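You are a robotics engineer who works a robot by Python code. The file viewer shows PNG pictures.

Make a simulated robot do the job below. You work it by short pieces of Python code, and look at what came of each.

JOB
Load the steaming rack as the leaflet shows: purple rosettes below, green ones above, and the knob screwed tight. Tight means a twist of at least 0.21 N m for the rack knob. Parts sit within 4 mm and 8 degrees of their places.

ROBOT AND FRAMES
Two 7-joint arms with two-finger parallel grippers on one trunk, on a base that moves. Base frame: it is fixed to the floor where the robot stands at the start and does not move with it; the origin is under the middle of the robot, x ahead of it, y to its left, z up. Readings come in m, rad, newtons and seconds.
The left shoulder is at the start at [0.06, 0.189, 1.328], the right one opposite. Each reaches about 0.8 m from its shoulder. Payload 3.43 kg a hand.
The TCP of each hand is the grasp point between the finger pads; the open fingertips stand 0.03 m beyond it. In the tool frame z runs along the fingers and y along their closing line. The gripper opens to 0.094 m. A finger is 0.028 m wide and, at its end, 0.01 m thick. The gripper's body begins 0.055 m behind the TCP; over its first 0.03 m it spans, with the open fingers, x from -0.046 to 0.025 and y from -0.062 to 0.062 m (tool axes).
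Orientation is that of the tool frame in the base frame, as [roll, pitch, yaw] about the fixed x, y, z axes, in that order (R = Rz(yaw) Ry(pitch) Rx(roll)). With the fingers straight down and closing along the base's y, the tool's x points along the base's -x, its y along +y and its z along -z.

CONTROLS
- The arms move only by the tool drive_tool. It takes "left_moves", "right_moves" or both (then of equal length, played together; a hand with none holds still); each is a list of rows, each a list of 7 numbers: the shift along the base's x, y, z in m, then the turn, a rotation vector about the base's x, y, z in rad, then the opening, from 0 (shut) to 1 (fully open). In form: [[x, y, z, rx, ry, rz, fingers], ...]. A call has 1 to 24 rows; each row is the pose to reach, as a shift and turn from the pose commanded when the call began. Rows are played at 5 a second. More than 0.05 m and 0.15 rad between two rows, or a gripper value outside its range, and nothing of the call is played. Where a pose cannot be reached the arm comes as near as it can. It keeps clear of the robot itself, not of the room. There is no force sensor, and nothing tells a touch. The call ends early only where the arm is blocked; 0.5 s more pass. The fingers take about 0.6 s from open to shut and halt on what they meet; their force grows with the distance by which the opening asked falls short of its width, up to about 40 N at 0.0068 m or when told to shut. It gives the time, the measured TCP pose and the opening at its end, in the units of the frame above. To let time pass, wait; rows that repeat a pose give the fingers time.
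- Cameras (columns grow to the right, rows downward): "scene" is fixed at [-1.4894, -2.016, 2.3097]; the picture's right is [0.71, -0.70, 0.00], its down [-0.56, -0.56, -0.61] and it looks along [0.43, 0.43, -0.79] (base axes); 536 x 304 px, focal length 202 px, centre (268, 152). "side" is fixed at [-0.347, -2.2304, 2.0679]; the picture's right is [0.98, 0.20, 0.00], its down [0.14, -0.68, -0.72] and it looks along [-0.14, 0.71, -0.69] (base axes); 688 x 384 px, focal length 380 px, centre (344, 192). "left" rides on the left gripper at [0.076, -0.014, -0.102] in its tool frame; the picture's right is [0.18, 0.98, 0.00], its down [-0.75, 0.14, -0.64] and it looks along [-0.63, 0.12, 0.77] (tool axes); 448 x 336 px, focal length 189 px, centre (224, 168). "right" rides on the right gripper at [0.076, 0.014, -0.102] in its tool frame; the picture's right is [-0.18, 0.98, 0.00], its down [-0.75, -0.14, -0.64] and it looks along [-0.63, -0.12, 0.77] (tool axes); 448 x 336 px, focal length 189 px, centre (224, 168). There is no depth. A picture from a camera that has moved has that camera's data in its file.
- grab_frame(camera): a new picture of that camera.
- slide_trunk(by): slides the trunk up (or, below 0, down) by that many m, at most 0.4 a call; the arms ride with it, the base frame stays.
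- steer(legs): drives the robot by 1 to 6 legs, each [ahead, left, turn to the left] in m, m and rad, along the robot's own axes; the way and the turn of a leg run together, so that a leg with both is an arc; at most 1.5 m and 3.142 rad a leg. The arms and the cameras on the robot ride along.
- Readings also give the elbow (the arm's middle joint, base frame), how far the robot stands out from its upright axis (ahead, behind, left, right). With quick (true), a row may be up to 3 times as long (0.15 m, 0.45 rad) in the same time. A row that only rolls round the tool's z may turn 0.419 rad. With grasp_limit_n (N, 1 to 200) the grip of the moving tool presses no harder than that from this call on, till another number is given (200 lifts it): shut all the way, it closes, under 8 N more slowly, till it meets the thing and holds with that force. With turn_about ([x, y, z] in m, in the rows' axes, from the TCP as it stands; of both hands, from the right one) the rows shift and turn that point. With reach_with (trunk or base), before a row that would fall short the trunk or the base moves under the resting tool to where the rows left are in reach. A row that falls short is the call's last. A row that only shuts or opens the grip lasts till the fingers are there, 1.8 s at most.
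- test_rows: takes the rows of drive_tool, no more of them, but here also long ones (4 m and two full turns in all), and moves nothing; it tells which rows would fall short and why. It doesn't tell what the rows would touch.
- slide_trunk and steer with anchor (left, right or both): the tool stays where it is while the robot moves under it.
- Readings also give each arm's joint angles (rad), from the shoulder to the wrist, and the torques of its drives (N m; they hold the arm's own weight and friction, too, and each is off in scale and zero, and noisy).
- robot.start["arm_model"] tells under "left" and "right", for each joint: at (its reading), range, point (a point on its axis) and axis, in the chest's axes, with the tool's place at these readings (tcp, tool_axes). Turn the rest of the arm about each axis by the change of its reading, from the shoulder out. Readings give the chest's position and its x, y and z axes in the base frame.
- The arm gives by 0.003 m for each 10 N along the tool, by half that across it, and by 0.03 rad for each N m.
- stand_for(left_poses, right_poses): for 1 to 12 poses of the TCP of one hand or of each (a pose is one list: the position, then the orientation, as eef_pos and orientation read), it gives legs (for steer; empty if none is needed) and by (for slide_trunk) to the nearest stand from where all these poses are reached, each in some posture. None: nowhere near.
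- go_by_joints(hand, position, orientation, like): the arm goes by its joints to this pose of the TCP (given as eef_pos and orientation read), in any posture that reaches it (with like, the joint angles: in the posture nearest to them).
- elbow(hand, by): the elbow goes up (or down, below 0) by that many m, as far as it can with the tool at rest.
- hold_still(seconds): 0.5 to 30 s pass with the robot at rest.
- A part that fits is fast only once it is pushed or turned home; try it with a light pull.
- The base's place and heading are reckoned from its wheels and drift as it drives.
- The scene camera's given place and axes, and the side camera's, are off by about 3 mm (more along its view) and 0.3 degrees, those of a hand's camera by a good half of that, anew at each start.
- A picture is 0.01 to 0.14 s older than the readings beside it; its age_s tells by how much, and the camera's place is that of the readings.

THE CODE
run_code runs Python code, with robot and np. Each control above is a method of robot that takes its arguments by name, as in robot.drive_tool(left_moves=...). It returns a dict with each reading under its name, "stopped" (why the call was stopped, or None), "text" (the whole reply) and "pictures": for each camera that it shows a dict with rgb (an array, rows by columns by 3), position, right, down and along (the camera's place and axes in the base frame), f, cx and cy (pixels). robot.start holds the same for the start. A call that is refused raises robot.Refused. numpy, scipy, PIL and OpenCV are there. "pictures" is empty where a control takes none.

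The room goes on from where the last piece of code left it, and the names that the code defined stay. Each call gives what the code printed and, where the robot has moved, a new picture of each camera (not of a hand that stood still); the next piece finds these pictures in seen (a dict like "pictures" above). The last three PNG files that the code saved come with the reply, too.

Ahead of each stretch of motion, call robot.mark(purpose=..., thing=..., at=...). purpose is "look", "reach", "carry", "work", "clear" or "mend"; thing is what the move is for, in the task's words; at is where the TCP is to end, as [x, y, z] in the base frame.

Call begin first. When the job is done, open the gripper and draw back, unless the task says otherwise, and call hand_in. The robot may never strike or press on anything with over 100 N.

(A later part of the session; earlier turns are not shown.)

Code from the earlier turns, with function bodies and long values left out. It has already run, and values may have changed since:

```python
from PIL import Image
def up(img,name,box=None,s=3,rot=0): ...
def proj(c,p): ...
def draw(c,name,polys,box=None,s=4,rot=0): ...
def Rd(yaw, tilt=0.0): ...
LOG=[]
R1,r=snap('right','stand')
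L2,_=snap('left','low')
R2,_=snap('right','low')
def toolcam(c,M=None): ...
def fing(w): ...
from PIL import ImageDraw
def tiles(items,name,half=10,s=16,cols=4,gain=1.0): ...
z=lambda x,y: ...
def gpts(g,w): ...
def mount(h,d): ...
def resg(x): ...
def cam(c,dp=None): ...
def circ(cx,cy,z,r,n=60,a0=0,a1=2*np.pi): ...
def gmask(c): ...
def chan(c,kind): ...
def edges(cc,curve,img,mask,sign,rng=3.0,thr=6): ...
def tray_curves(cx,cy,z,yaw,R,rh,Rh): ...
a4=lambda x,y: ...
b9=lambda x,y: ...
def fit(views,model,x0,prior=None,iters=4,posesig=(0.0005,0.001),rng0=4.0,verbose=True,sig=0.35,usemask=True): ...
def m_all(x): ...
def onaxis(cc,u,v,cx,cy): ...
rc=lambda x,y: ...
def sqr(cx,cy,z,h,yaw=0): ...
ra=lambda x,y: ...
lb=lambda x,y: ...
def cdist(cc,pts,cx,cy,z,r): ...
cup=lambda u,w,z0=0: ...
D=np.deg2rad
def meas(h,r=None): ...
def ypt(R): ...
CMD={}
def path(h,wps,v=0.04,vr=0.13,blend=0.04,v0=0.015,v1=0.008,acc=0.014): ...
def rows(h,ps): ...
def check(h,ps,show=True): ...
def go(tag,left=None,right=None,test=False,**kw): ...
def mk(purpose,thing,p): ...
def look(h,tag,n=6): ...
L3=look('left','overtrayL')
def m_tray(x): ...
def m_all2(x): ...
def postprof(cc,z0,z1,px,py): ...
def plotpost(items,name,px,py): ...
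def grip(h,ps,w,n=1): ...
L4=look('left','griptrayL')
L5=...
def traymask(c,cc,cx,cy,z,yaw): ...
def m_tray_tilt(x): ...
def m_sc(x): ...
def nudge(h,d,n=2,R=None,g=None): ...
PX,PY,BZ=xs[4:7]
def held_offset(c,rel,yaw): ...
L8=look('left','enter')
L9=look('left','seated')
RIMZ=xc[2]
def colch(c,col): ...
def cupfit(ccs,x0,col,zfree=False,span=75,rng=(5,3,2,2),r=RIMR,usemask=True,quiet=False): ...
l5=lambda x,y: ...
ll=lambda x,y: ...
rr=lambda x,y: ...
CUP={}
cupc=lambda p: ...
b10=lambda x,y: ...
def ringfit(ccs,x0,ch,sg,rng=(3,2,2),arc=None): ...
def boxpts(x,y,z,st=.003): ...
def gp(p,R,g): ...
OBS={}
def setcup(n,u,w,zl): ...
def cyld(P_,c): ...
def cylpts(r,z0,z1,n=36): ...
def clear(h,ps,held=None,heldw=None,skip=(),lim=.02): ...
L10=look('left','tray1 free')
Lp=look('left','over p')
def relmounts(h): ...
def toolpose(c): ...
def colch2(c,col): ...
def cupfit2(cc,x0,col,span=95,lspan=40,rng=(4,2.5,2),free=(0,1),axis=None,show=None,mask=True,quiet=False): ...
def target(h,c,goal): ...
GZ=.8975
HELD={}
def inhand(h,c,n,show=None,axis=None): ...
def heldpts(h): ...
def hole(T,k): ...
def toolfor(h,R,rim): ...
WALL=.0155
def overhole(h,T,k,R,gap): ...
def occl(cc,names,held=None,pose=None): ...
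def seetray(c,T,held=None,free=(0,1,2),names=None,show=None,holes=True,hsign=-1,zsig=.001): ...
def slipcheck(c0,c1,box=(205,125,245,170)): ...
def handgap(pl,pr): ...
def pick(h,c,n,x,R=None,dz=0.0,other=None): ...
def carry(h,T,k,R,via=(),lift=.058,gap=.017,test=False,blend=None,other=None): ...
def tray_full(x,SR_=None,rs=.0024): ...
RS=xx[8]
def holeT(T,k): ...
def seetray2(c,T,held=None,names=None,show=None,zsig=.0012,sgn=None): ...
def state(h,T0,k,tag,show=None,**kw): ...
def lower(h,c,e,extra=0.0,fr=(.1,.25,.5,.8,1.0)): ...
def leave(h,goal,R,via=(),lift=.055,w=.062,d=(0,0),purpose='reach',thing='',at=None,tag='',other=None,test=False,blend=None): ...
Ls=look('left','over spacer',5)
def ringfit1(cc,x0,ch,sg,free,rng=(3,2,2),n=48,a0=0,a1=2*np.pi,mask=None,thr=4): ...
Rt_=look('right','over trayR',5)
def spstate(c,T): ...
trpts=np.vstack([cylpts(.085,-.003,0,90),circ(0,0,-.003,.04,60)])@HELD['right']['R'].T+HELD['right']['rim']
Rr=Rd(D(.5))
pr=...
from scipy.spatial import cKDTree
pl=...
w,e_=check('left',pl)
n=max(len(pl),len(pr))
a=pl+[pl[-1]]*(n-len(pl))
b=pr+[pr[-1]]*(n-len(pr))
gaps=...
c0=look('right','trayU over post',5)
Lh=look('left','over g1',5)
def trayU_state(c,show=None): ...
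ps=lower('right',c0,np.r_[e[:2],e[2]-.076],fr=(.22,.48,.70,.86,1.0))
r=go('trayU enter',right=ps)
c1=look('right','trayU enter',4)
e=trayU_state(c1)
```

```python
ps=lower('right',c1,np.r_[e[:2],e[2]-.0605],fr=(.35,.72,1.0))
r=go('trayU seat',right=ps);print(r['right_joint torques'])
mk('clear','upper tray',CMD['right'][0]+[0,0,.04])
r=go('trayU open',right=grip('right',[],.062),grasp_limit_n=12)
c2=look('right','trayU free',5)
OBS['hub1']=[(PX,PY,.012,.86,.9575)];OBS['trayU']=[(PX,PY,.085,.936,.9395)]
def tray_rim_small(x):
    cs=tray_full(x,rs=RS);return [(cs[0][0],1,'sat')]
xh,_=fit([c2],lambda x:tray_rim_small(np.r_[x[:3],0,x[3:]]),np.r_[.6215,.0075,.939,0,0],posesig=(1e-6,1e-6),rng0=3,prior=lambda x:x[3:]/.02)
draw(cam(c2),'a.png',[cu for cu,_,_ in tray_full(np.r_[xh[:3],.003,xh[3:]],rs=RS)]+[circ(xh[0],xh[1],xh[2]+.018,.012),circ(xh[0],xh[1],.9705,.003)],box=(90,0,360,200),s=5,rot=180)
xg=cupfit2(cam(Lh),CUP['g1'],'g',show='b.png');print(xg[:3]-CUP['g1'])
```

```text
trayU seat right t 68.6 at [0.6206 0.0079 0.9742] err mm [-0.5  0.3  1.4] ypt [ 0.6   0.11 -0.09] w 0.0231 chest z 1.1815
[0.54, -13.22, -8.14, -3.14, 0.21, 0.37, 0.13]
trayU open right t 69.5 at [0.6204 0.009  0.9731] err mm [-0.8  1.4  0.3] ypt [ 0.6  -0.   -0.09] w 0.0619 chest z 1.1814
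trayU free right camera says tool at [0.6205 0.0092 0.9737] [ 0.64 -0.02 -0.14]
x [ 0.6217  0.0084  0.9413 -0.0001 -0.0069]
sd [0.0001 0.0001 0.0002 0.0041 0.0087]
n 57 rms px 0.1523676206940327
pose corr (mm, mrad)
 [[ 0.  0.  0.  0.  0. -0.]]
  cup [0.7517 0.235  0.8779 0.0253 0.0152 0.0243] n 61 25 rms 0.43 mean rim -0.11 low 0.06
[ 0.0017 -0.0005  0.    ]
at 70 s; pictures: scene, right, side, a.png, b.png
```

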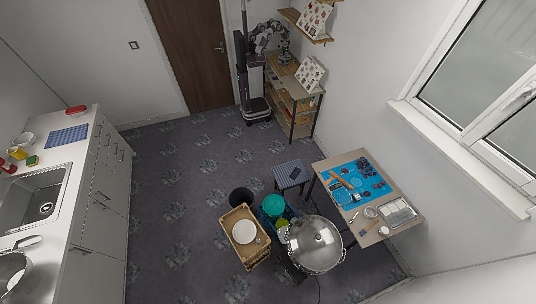

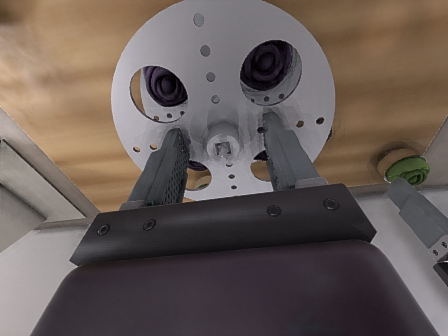

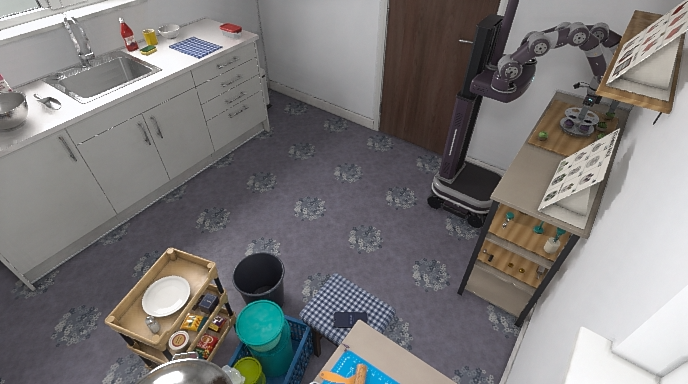

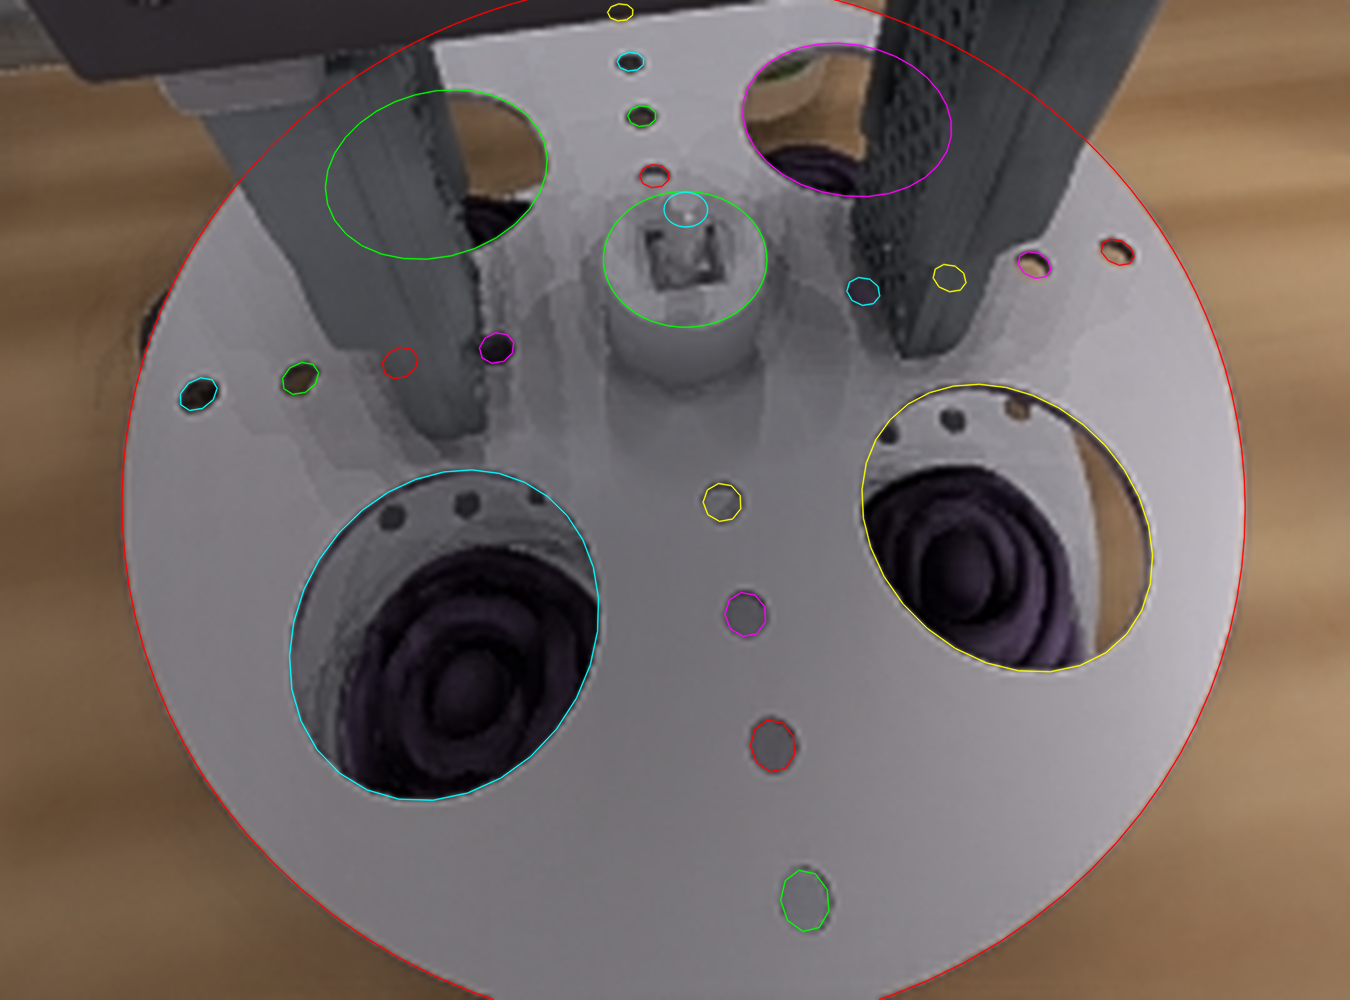

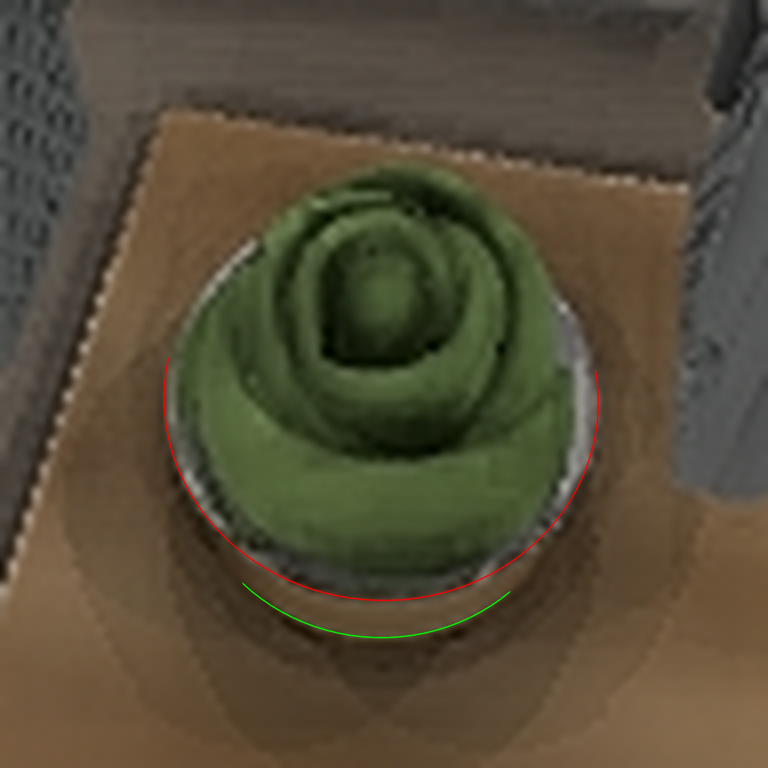

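```python
T2=np.array([.6215,.0083,.9402,.003,0,0]);OBS['hub1']=[(PX,PY,.012,.86,.9585)];OBS['trayU']=[(PX,PY,.085,.937,.9405)]
def graspgoal(x,Rt,dz=0.): return np.array([x[0],x[1],GZ-.024+dz])-Rt[:,2]*.024
print(cupfit2(cam(Rt_),CUP['g3'],'g',span=80))
CUP['g3']=cupfit2(cam(Rt_),CUP['g3'],'g',span=80,quiet=True)[:3];setcup('g3',*CUP['g3'][:2],.8616)
R3=Rd(D(14),D(12));gg=graspgoal(CUP['g3'],R3,.0015);print(gg)
p0=CMD['right'][0]
pr=path('right',[([.665,.003,.998],Rd(D(4),D(4)),None),([.728,-.03,.985],Rd(D(12),D(10)),None),(gg+[-.004,-.001,.045],R3,None)],blend=[.03,.03],v0=.014,acc=.012)
clear('right',pr);check('right',pr)
CUP['g1']=xg[:3];setcup('g1',*xg[:2],.8616)
pl=path('left',[(target('left',Lh,graspgoal(xg,Rd(0))),None,None)],v0=.012,v1=.006,acc=.006);clear('left',pl);check('left',pl)
handgap(pl,pr)
n=max(len(pl),len(pr));print(robot.test_rows(left_moves=rows('left',pl+[pl[-1]]*(n-len(pl))),right_moves=rows('right',pr))['text'])
```

```text
cup [ 0.7561 -0.0358  0.8779  0.0253  0.0152  0.0243] n 61 25 rms 0.47 mean rim -0.20 low 0.58
[ 0.7561 -0.0358  0.8779  0.0253  0.0152  0.0243]
[ 0.7512 -0.037   0.8985]
right gaps mm(row): trayU 4(1), hub1 16(2), spacer 19(1)
right 7 rows; wall shelf clearance 0.076; ik err 0.00 q end [-0.28  0.92  0.25  1.16 -0.01  0.6   0.04]
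left gaps mm(row): g1 5(4), board 15(4)
left 4 rows; wall shelf clearance 0.100; ik err 0.00 q end [ 0.09  1.16  0.13  1.   -0.    0.85 -0.08]
hand to hand [0.093, 0.09, 0.098, 0.113, 0.122, 0.125, 0.127]
every row is in reach
at 70 s; pictures: scene, side
```

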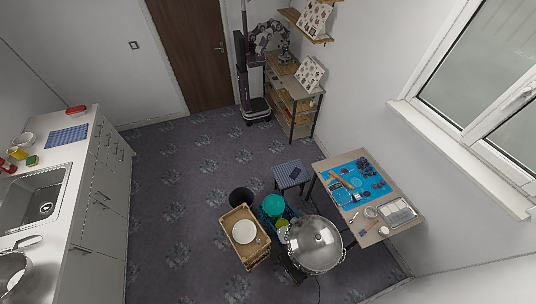

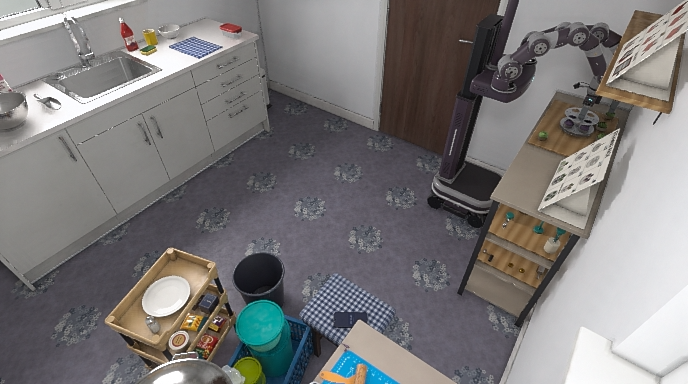

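```python
mk('reach','green rosettes',gg)
r=go('grip g1, over g3',left=grip('left',pl,0),right=pr,grasp_limit_n=12)
Lg=look('left','grip g1',4);Rh=look('right','over g3',4)
assert .046<r['left_gripper_width']<.052
del OBS['g1'];inhand('left',Lg,'g1','a.png')
x3=cupfit2(cam(Rh),CUP['g3'],'g',show='b.png');print(x3[:3]-CUP['g3'])
```

```text
grip g1, over g3 left t 71.4 at [0.7528 0.2347 0.8982] err mm [-0.5  0.6  0.8] ypt [-0.08 -0.   -0.32] w 0.0487 chest z 1.1815
grip g1, over g3 right t 71.4 at [ 0.7461 -0.0377  0.9424] err mm [-1.1  0.3 -1.1] ypt [14.12 11.75  0.03] w 0.0619 chest z 1.1815
grip g1 left camera says tool at [0.7528 0.235  0.8981] [-0.08  0.03 -0.26]
over g3 right camera says tool at [ 0.746  -0.037   0.9429] [14.1  11.72  0.03]
  cup [0.7519 0.2354 0.8779 0.0253 0.0152 0.0243] n 59 25 rms 0.57 mean rim 0.03 low 0.30
left rim in tool frame mm [ 0.8595  0.5129 20.2005]
  cup [ 0.7559 -0.036   0.8779  0.0253  0.0152  0.0243] n 61 25 rms 0.37 mean rim -0.04 low 0.15
[-0.0001 -0.0003  0.    ]
at 71 s; pictures: scene, right, left, side, a.png, b.png
```

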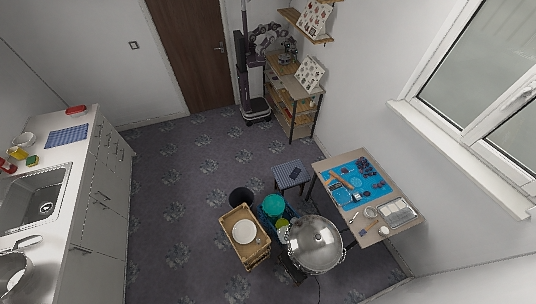

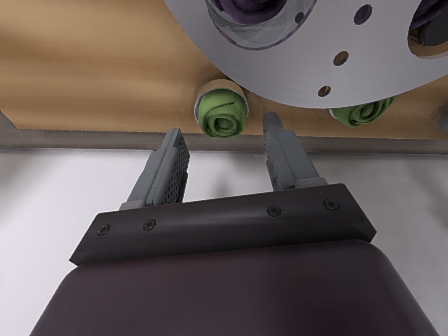

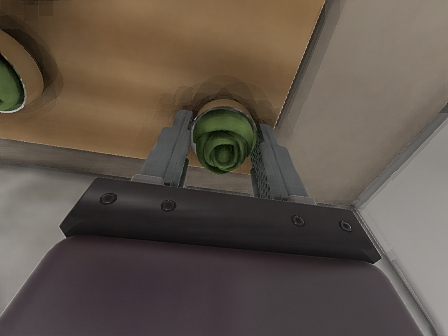

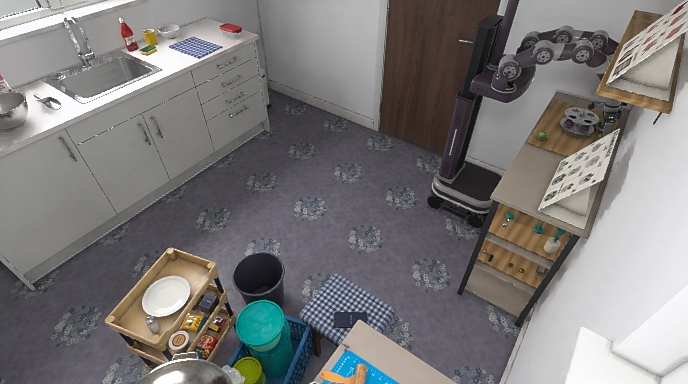

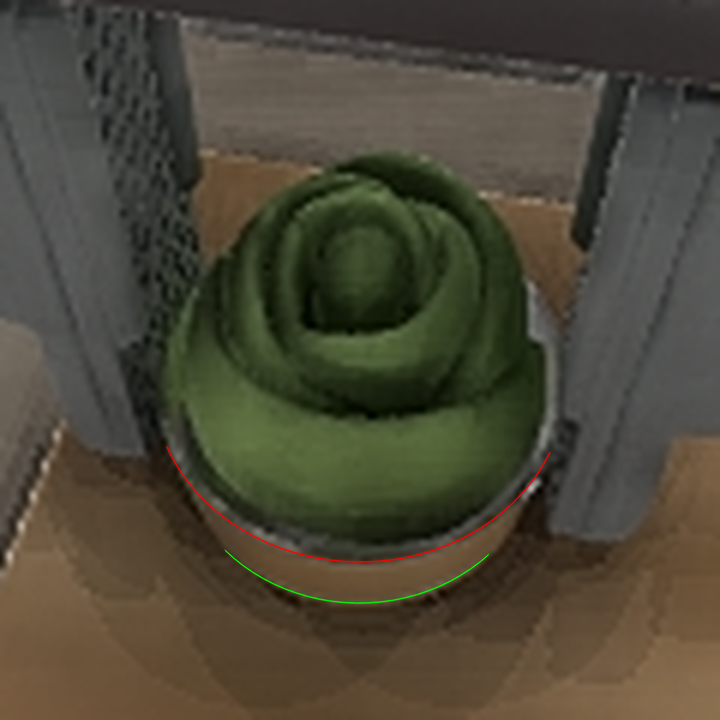

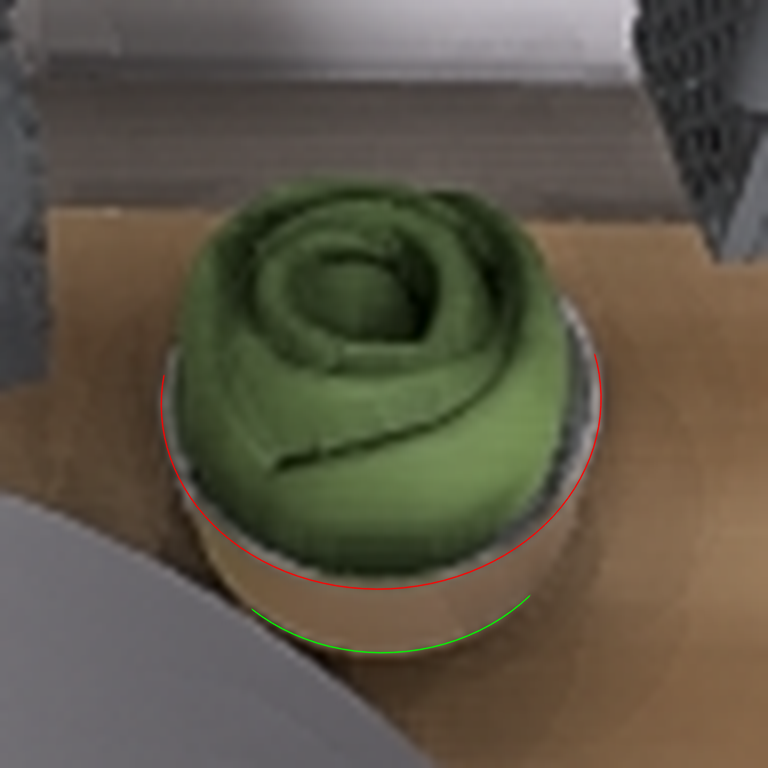

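```python
def hole(T,k): return holeT(np.r_[T,0,0][:6],k)
HELD['left']['rim'][1]=.0003
CUP['g3']=x3[:3];setcup('g3',*x3[:2],.8616)
pr=path('right',[(target('right',Rh,graspgoal(x3,R3,.0015))+[-.0005,0,-.0003],None,None)],v0=.012,v1=.006,acc=.006);b=clear('right',pr);check('right',pr)
assert min(v for v,_ in b.values())>.003
via=[([.655,.175,1.0],Rd(D(-5)),None)]
pl=carry('left',T2,'NL',Rd(D(-12)),via=via,lift=.03,test=True,blend=[.02,.05,.025])
handgap(pl,pr)
r=carry('left',T2,'NL',Rd(D(-12)),via=via,lift=.03,blend=[.02,.05,.025],other=dict(right=grip('right',pr,0),grasp_limit_n=12))
Rg=look('right','grip g3',4)
c0=look('left','g1 over NL',4)
up(c0['rgb'],'a.png',box=(30,0,420,215),s=4,rot=180);up(Rg['rgb'],'b.png',box=(130,60,320,215),s=6,rot=180)
```

```text
right gaps mm(row): g3 5(4), trayU 7(4), board 15(4)
right 4 rows; wall shelf clearance 0.101; ik err 0.00 q end [-0.28  1.03  0.26  1.08 -0.01  0.55  0.04]
left gaps mm(row): held-board 2(1), held-trayU 6(11), held-hub1 18(11), board 18(1), hub1 19(11)
left 11 rows; wall shelf clearance 0.067; ik err 0.00 q end [-0.37  0.47  0.35  1.74 -0.    0.58  0.17]
hand to hand [0.126, 0.122, 0.108, 0.093, 0.078, 0.055, 0.028, 0.028, 0.039, 0.04, 0.04]
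left gaps mm(row): held-board 2(1), held-trayU 6(11), held-hub1 18(11), board 18(1), hub1 19(11)
left 11 rows; wall shelf clearance 0.067; ik err 0.00 q end [-0.37  0.47  0.35  1.74 -0.    0.58  0.17]
g1 over NL left t 74.7 at [0.5848 0.0452 0.9929] err mm [ 1.4 -1.3 -0. ] ypt [-12.     0.17   0.09] w 0.0486 chest z 1.1819
g1 over NL right t 74.7 at [ 0.7509 -0.0385  0.8974] err mm [-1.  -0.3 -1.4] ypt [14.01 11.92 -0.26] w 0.0487 chest z 1.1819
grip g3 right camera says tool at [ 0.7503 -0.0384  0.8979] [13.97 11.91 -0.25]
g1 over NL left camera says tool at [0.584 0.045 0.993] [-12.03   0.19   0.12]
at 75 s; pictures: scene, right, left, side, a.png, b.png
```

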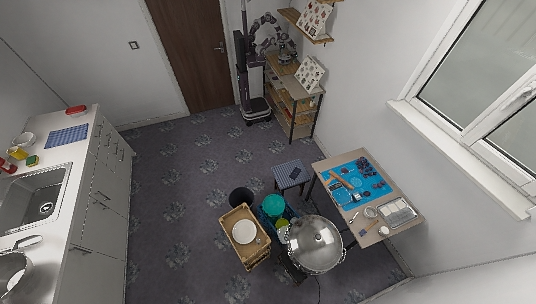

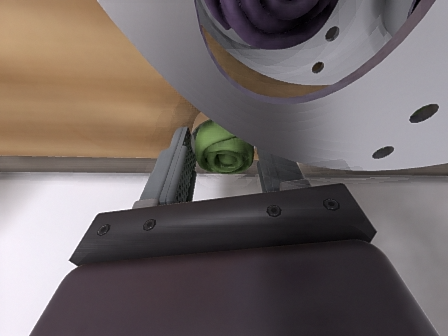

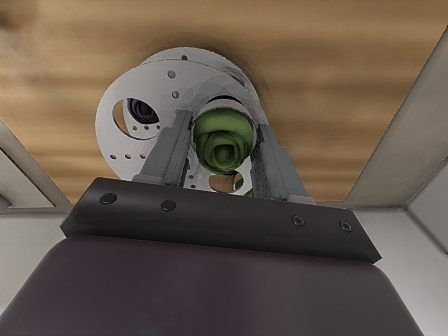

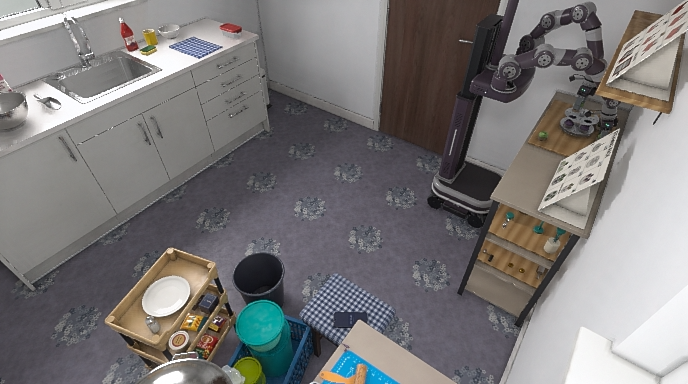

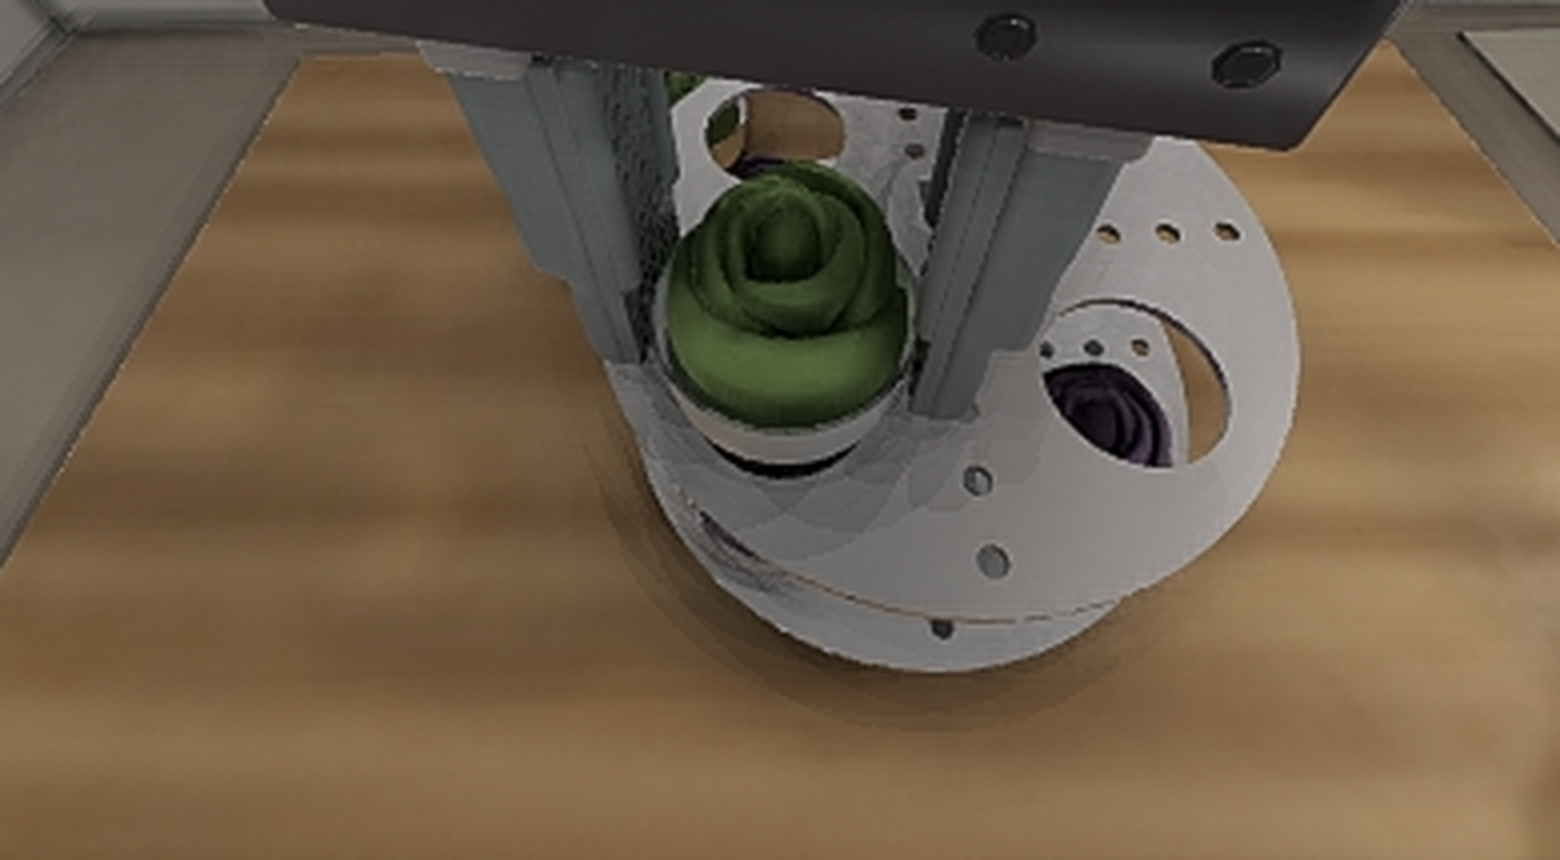

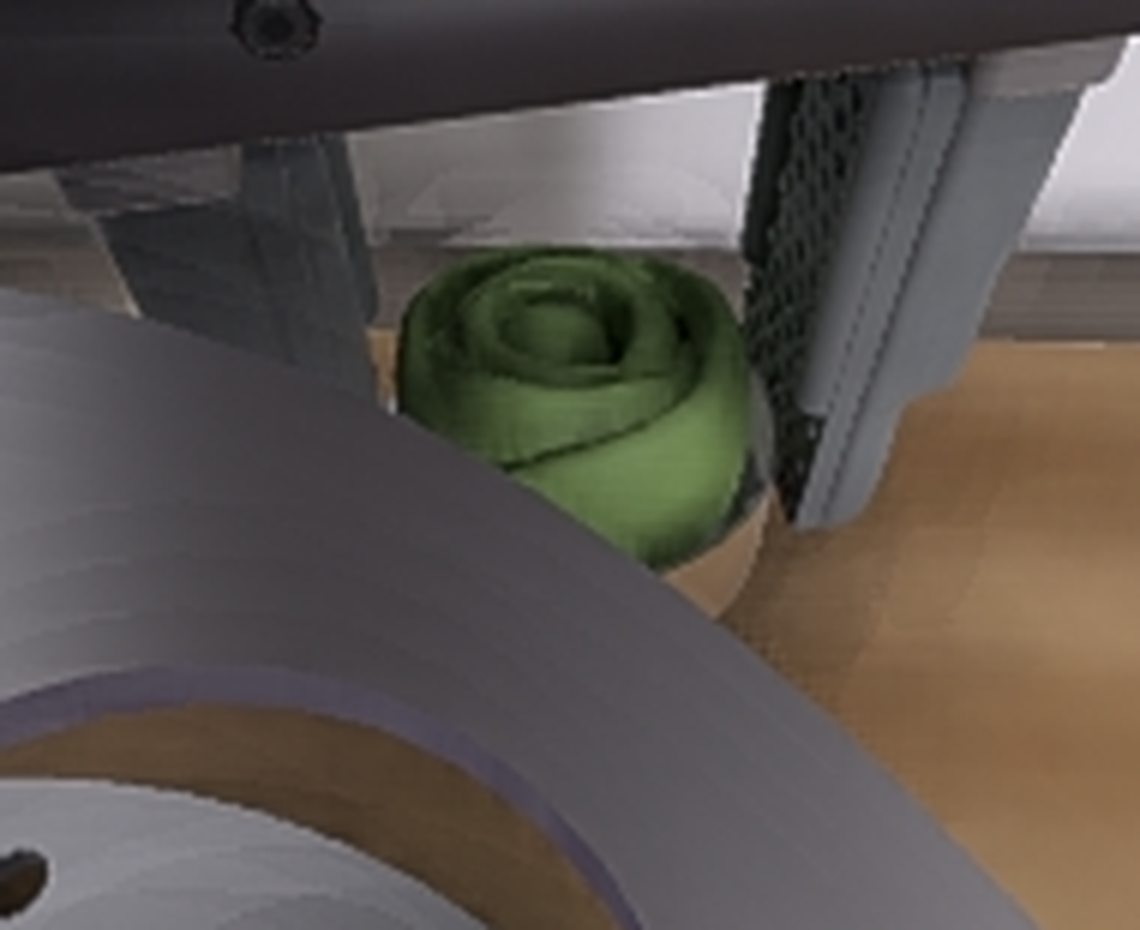

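```python
def seeU(c,T,held=None,show=None,box=(60,20,390,215),zsig=.0008):
    cc=cam(c);T=np.r_[T,0,0][:6]
    names=[n for n in OBS if n in('hub1','post') or n.startswith('u')]
    save={n:OBS[n] for n in('hub1','post')};OBS['hub1']=[(PX,PY,.012,.94,.9585)];OBS['post']=[(PX,PY,.004,.95,.971)]
    c['extra']=occl(cc,names,held,toolpose(c));OBS.update(save)
    def m(x):
        cs=tray_full(x,rs=RS);out=[(cs[0][0],1,'sat')]
        out+=[(cu,-1,'b') for cu,_,_ in cs[1:]]
        return out
    x,d=fit([c],m,np.array(T,float),posesig=(1e-6,1e-6),prior=lambda x:[(x[2]-.9403)/zsig,(x[3]-.003)/.02,x[4]/.02,x[5]/.02],verbose=False,rng0=3,iters=5)
    print('  trayU',x[:3],'yaw,tilts deg',np.rad2deg(x[3:]).round(2))
    if show:
        d=dict(cc);d['rgb']=np.where(c['extra'][...,None],c['rgb']*.9,c['rgb']*1.15).clip(0,255).astype(np.uint8)
        draw(d,show,[cu for cu,_,_ in m(x)],box=box,s=1500/(box[2]-box[0]),rot=180)
    return x
def stateU(h,c,T0,k,show=None,**kw):
    T=seeU(c,T0,heldpts(h),show=show,**kw)
    p,R=toolpose(c);e=p+R@HELD[h]['rim']-holeT(T,k)-[0,0,WALL];print('  cup - seat mm',(e*1e3).round(1));return T,e
T,e=stateU('left',c0,T2,'NL','a.png',box=(80,40,290,205));slipcheck(Lg,c0)
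```

```text
trayU [0.6214 0.0075 0.9394] yaw,tilts deg [0.14 0.3  0.07]
  cup - seat mm [ 0.8 -0.6 17.6]
  in-hand shift px [-0.33 -0.36] corr 0.85
at 75 s; pictures: a.png
```

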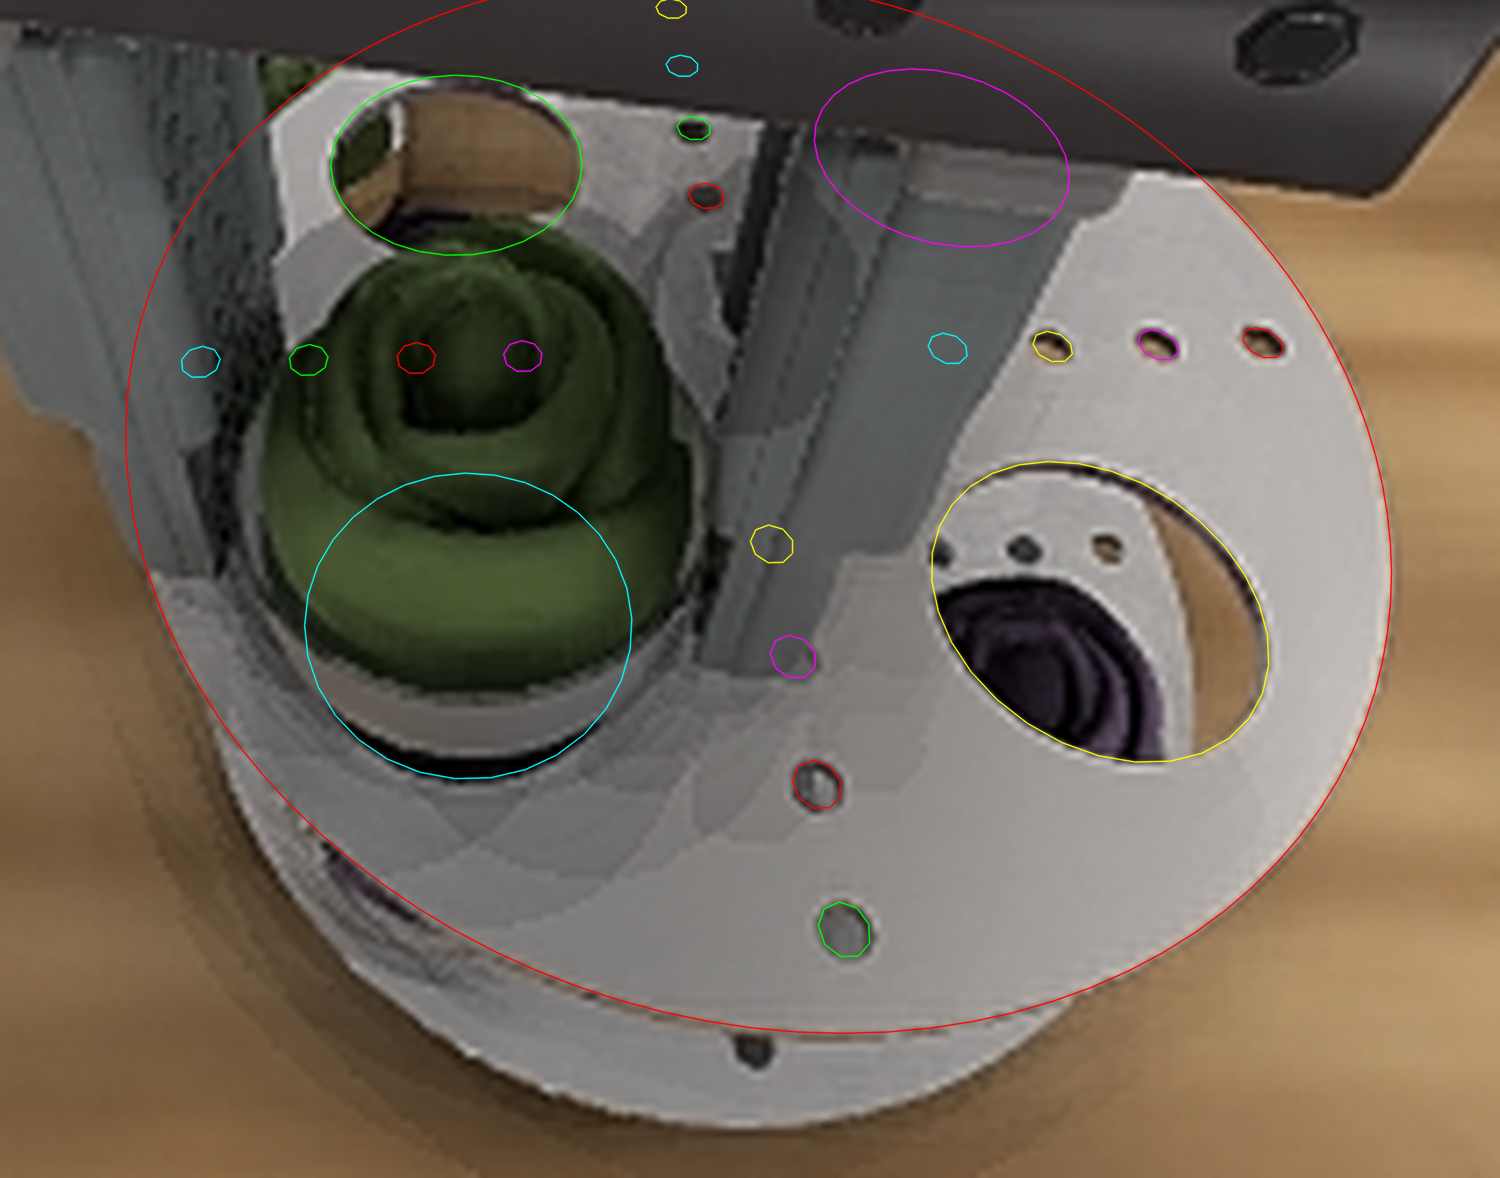

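```python
ps=lower('left',c0,e,.0003,fr=(.2,.48,.78,1.0));clear('left',ps,None,.049)
r=go('g1 seat',left=ps)
c1=look('left','g1 seat',4);T,e=stateU('left',c1,T,'NL');slipcheck(c0,c1)
# the right hand's cup: from the hover picture and the pose at the grip
pg,Rg_=toolpose(Rg);rim=Rg_.T@(CUP['g3']-pg);print(rim*1e3);rim[1]=-.0003
HELD['right']=dict(name='g3',rim=rim,R=Rg_.T.copy());del OBS['g3']
draw(cam(Rg),'a.png',cupc(pg+Rg_@rim),box=(170,90,280,200),s=9,rot=180)
```

```text
left gaps mm(row): trayU 5(4), hub1 19(1)
g1 seat left t 75.8 at [0.5835 0.0455 0.975 ] err mm [ 0.5 -0.7 -0. ] ypt [-12.     0.17   0.09] w 0.0486 chest z 1.1819
g1 seat left camera says tool at [0.5826 0.0461 0.975 ] [-12.08   0.17   0.09]
  trayU [0.6212 0.0078 0.9395] yaw,tilts deg [ 0.02 -0.43 -0.7 ]
  cup - seat mm [-0.6  0.1  0.6]
  in-hand shift px [ 0.23 -0.28] corr 0.96
[-1.8033  1.0028 20.7793]
at 76 s; pictures: scene, left, side, a.png
```

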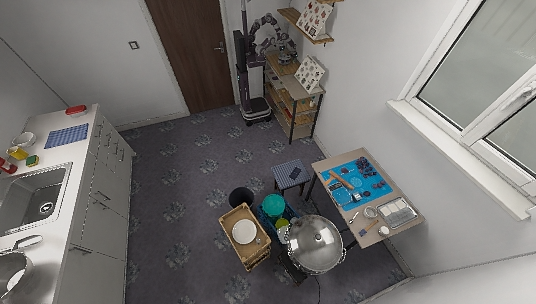

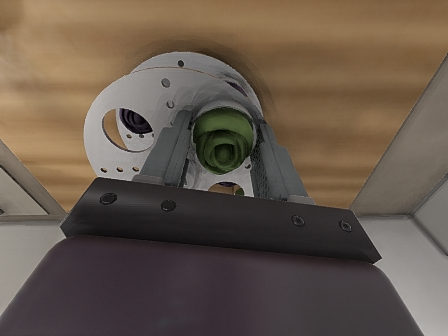

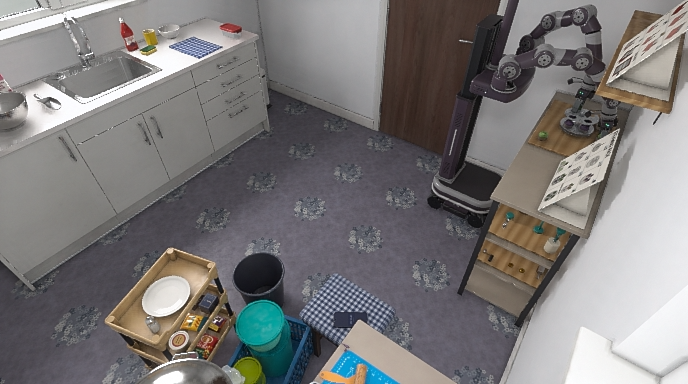

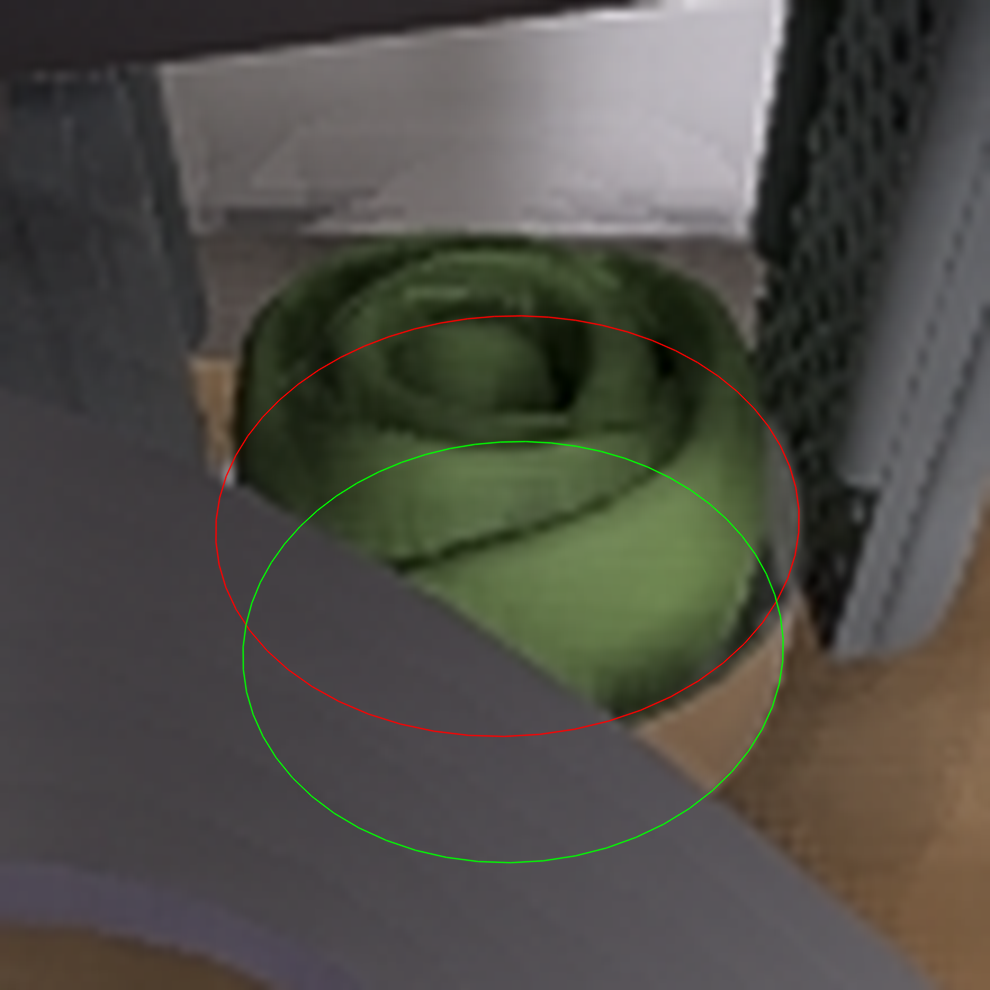

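```python
setcup('uNL',*hole(T2,'NL'))
for c in (Lp,Ls): print(cupfit2(cam(c),[.7635,.081,RIMZ],'g',span=80,rng=(3,2,2))[:2])
CUP['g2']=cupfit2(cam(Ls),[.7635,.081,RIMZ],'g',span=80,rng=(3,2,2),quiet=True)[:3];setcup('g2',*CUP['g2'][:2],.8616)
R2g=Rd(D(-10),D(12));gg=graspgoal(CUP['g2'],R2g,.0015);print(gg)
viaL=[([.64,.125,1.02],Rd(D(-11),D(4)),None),([.725,.10,.99],Rd(D(-10),D(11)),None)]
pl=leave('left',gg+[-.005,.001,.047],R2g,via=viaL,lift=.05,d=(-.002,.003),test=True,blend=[.02,.035,.03])
RN=Rd(D(32),D(12))
viaR=[([.705,-.085,1.005],Rd(D(18),D(12)),None),([.62,-.07,1.014],Rd(D(28),D(12)),None)]
pr=carry('right',T2,'NR',RN,via=viaR,lift=.045,test=True,blend=[.025,.035,.03,.02])
handgap(pl,pr)
```

```text
cup [0.7626 0.0806 0.8779 0.0253 0.0152 0.0243] n 0 11 rms 0.90 mean rim nan low -0.18
[0.7626 0.0806]
  cup [0.7589 0.0737 0.8779 0.0253 0.0152 0.0243] n 0 16 rms 0.65 mean rim nan low 0.04
[0.7589 0.0737]
[0.754  0.0745 0.8985]
left gaps mm(row): uNL 5(1), trayU 8(1), hub1 19(1)
left 10 rows; wall shelf clearance 0.068; ik err 0.00 q end [-0.21  0.9   0.25  1.23 -0.02  0.56  0.05]
right gaps mm(row): held-board 4(1), held-trayU 6(10), trayU 10(1), board 17(1), held-hub1 18(10), uNL 19(10)
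right 10 rows; wall shelf clearance 0.073; ik err 0.00 q end [-0.4   0.32  0.5   1.83  0.12  0.28 -0.28]
hand to hand [0.025, 0.028, 0.014, 0.042, 0.045, 0.045, 0.05, 0.054, 0.055, 0.056]
at 76 s; pictures: none, as the robot has not moved
```

```python
draw(cam(Lp),'a.png',cupc([.763,.0793,RIMZ]),box=(95,40,185,130),s=9,rot=180)
draw(cam(Ls),'b.png',cupc([.763,.0793,RIMZ]),box=(10,85,100,165),s=9,rot=180)
for c in (Lp,Ls): print(cupfit2(cam(c),[.763,.0793,RIMZ],'g',span=80,rng=(7,4,2,2))[:2])
pr2=[tuple(CMD['right'])]*2+pr
handgap(pl,pr2)
```

```text
cup [0.7611 0.0735 0.8779 0.0253 0.0152 0.0243] n 4 20 rms 0.91 mean rim -0.63 low 0.02
[0.7611 0.0735]
  cup [0.7563 0.0725 0.8779 0.0253 0.0152 0.0243] n 0 19 rms 0.72 mean rim nan low 0.05
[0.7563 0.0725]
hand to hand [0.035, 0.044, 0.034, 0.019, 0.035, 0.036, 0.039, 0.035, 0.055, 0.056, 0.056, 0.056]
at 76 s; pictures: a.png, b.png
```

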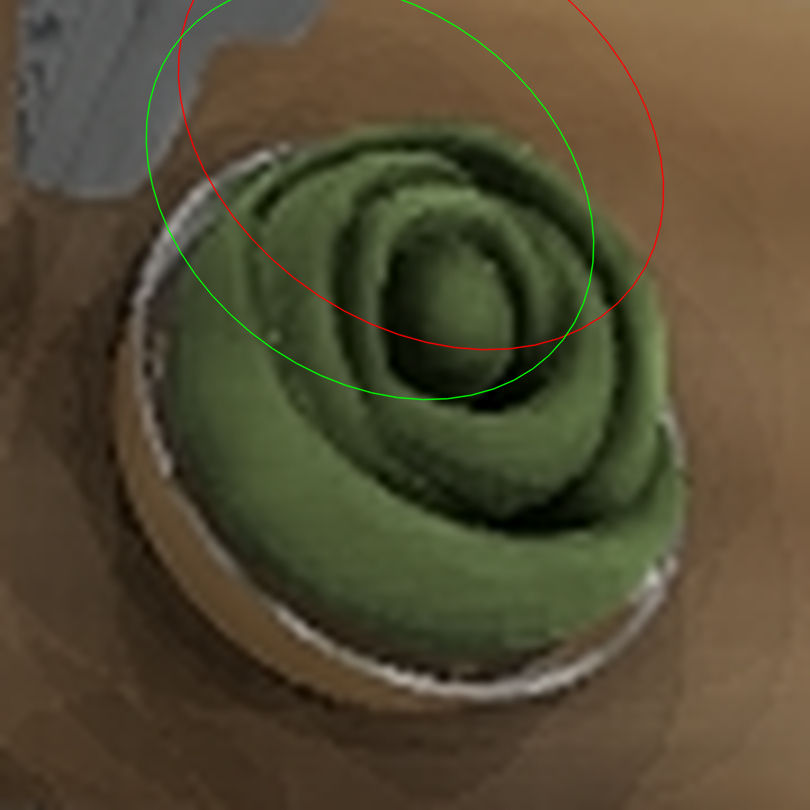

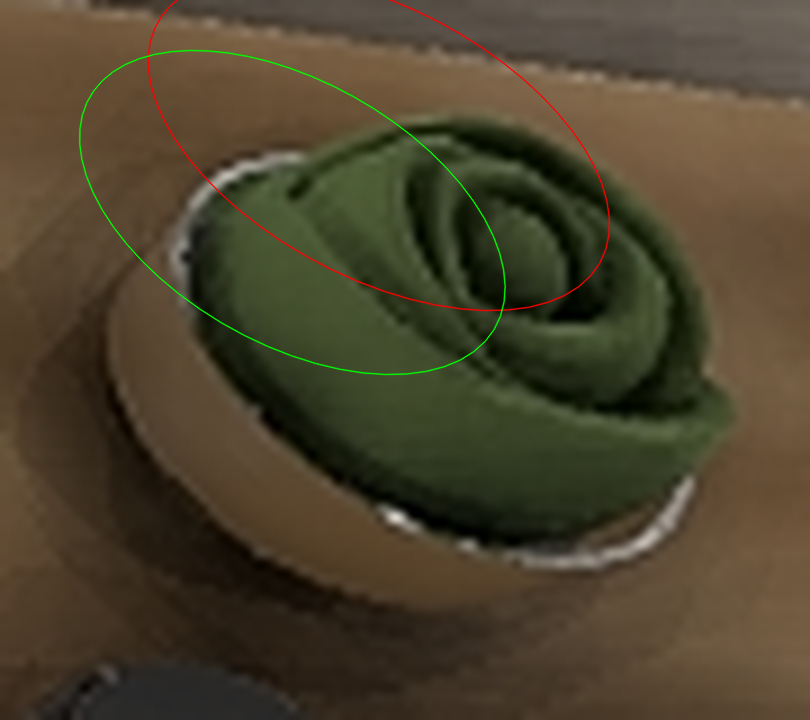

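```python
g2n=[cupfit2(cam(c),[.737,.079,RIMZ],'g',span=80,rng=(7,4,2,2))[:3] for c in (Lp,Ls)]
items=[];seenk=set()
for c in LOG[2:]:
    k=(c['hand'],tuple(np.round(c['position'],2)))
    if k in seenk: continue
    seenk.add(k);cc=cam(c);p=np.array([.75,.079,.88])
    if (p-cc['position'])@cc['along']<.03: continue
    u,v=proj(cc,p)
    if 5<u<443 and 5<v<331 and not gmask(c)[int(v),int(u)]: items.append((c,cc,u,v))
T_=240;out=Image.new('RGB',(6*T_,((len(items)+5)//6)*T_))
for i,(c,cc,u,v) in enumerate(items):
    hh=int(.06*189/((np.array([.75,.079,.88])-cc['position'])@cc['along']))
    draw(cc,'t.png',[circ(.763,.0793,RIMZ,.025),circ(*g2n[0],.025)],box=(int(u)-hh,int(v)-hh,int(u)+hh,int(v)+hh),s=T_/(2*hh),rot=180)
    im=Image.open('t.png');ImageDraw.Draw(im).text((3,3),c['hand'][0]+' '+c['tag'],fill=(255,255,0));out.paste(im,((i%6)*T_,(i//6)*T_))
import os;os.remove('t.png');out.save('a.png')
```

```text
cup [0.7367 0.0832 0.8779 0.0253 0.0152 0.0243] n 54 18 rms 0.73 mean rim -0.09 low -0.10
  cup [0.7332 0.0835 0.8779 0.0253 0.0152 0.0243] n 61 25 rms 0.61 mean rim -0.30 low 0.74
at 76 s; pictures: a.png
```

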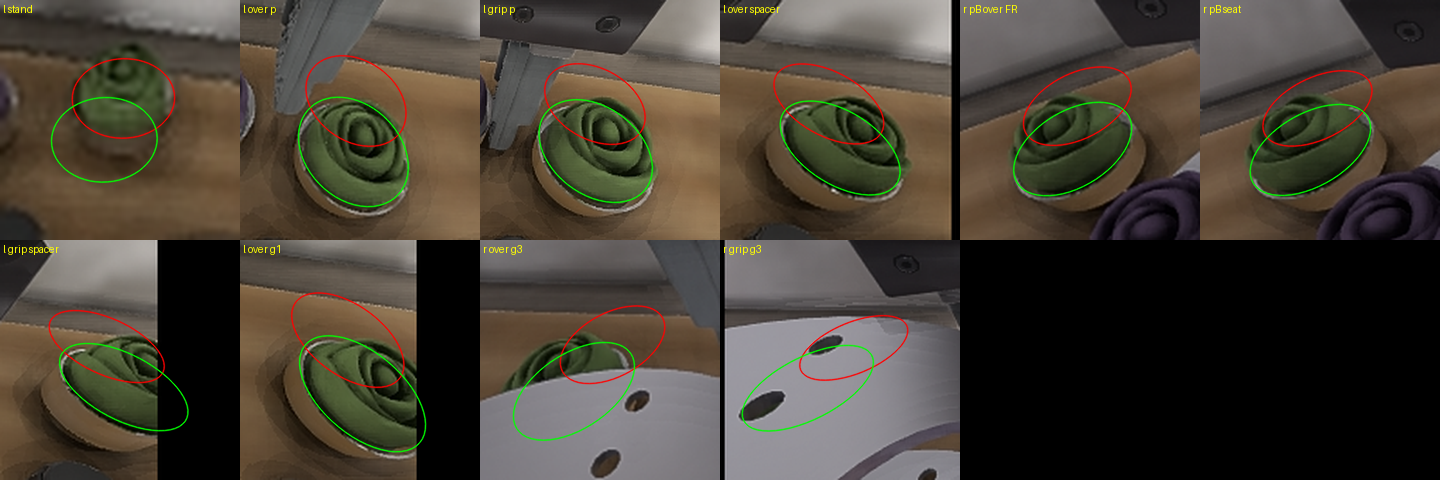

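```python
mod=[circ(.763,.0793,RIMZ,.025),circ(.734,.0835,RIMZ,.025),circ(*CUP['p'],.025),circ(*CUP['g3'],.025)]
cs=[R1,R2,L2,L3,L4,L5,L8,L9,L10]
out=Image.new('RGB',(3*500,3*375))
for i,c in enumerate(cs):
    cc=cam(c);u,v=proj(cc,np.array([.75,.079,.88]));u=int(np.clip(u,60,388));v=int(np.clip(v,45,291))
    draw(cc,'t.png',mod,box=(u-60,v-45,u+60,v+45),s=500/120,rot=180)
    im=Image.open('t.png');ImageDraw.Draw(im).text((3,3),c['hand'][0]+' '+c['tag'],fill=(255,255,0));out.paste(im,((i%3)*500,(i//3)*375))
os.remove('t.png');out.save('a.png')
```

```text
at 76 s; pictures: a.png
```

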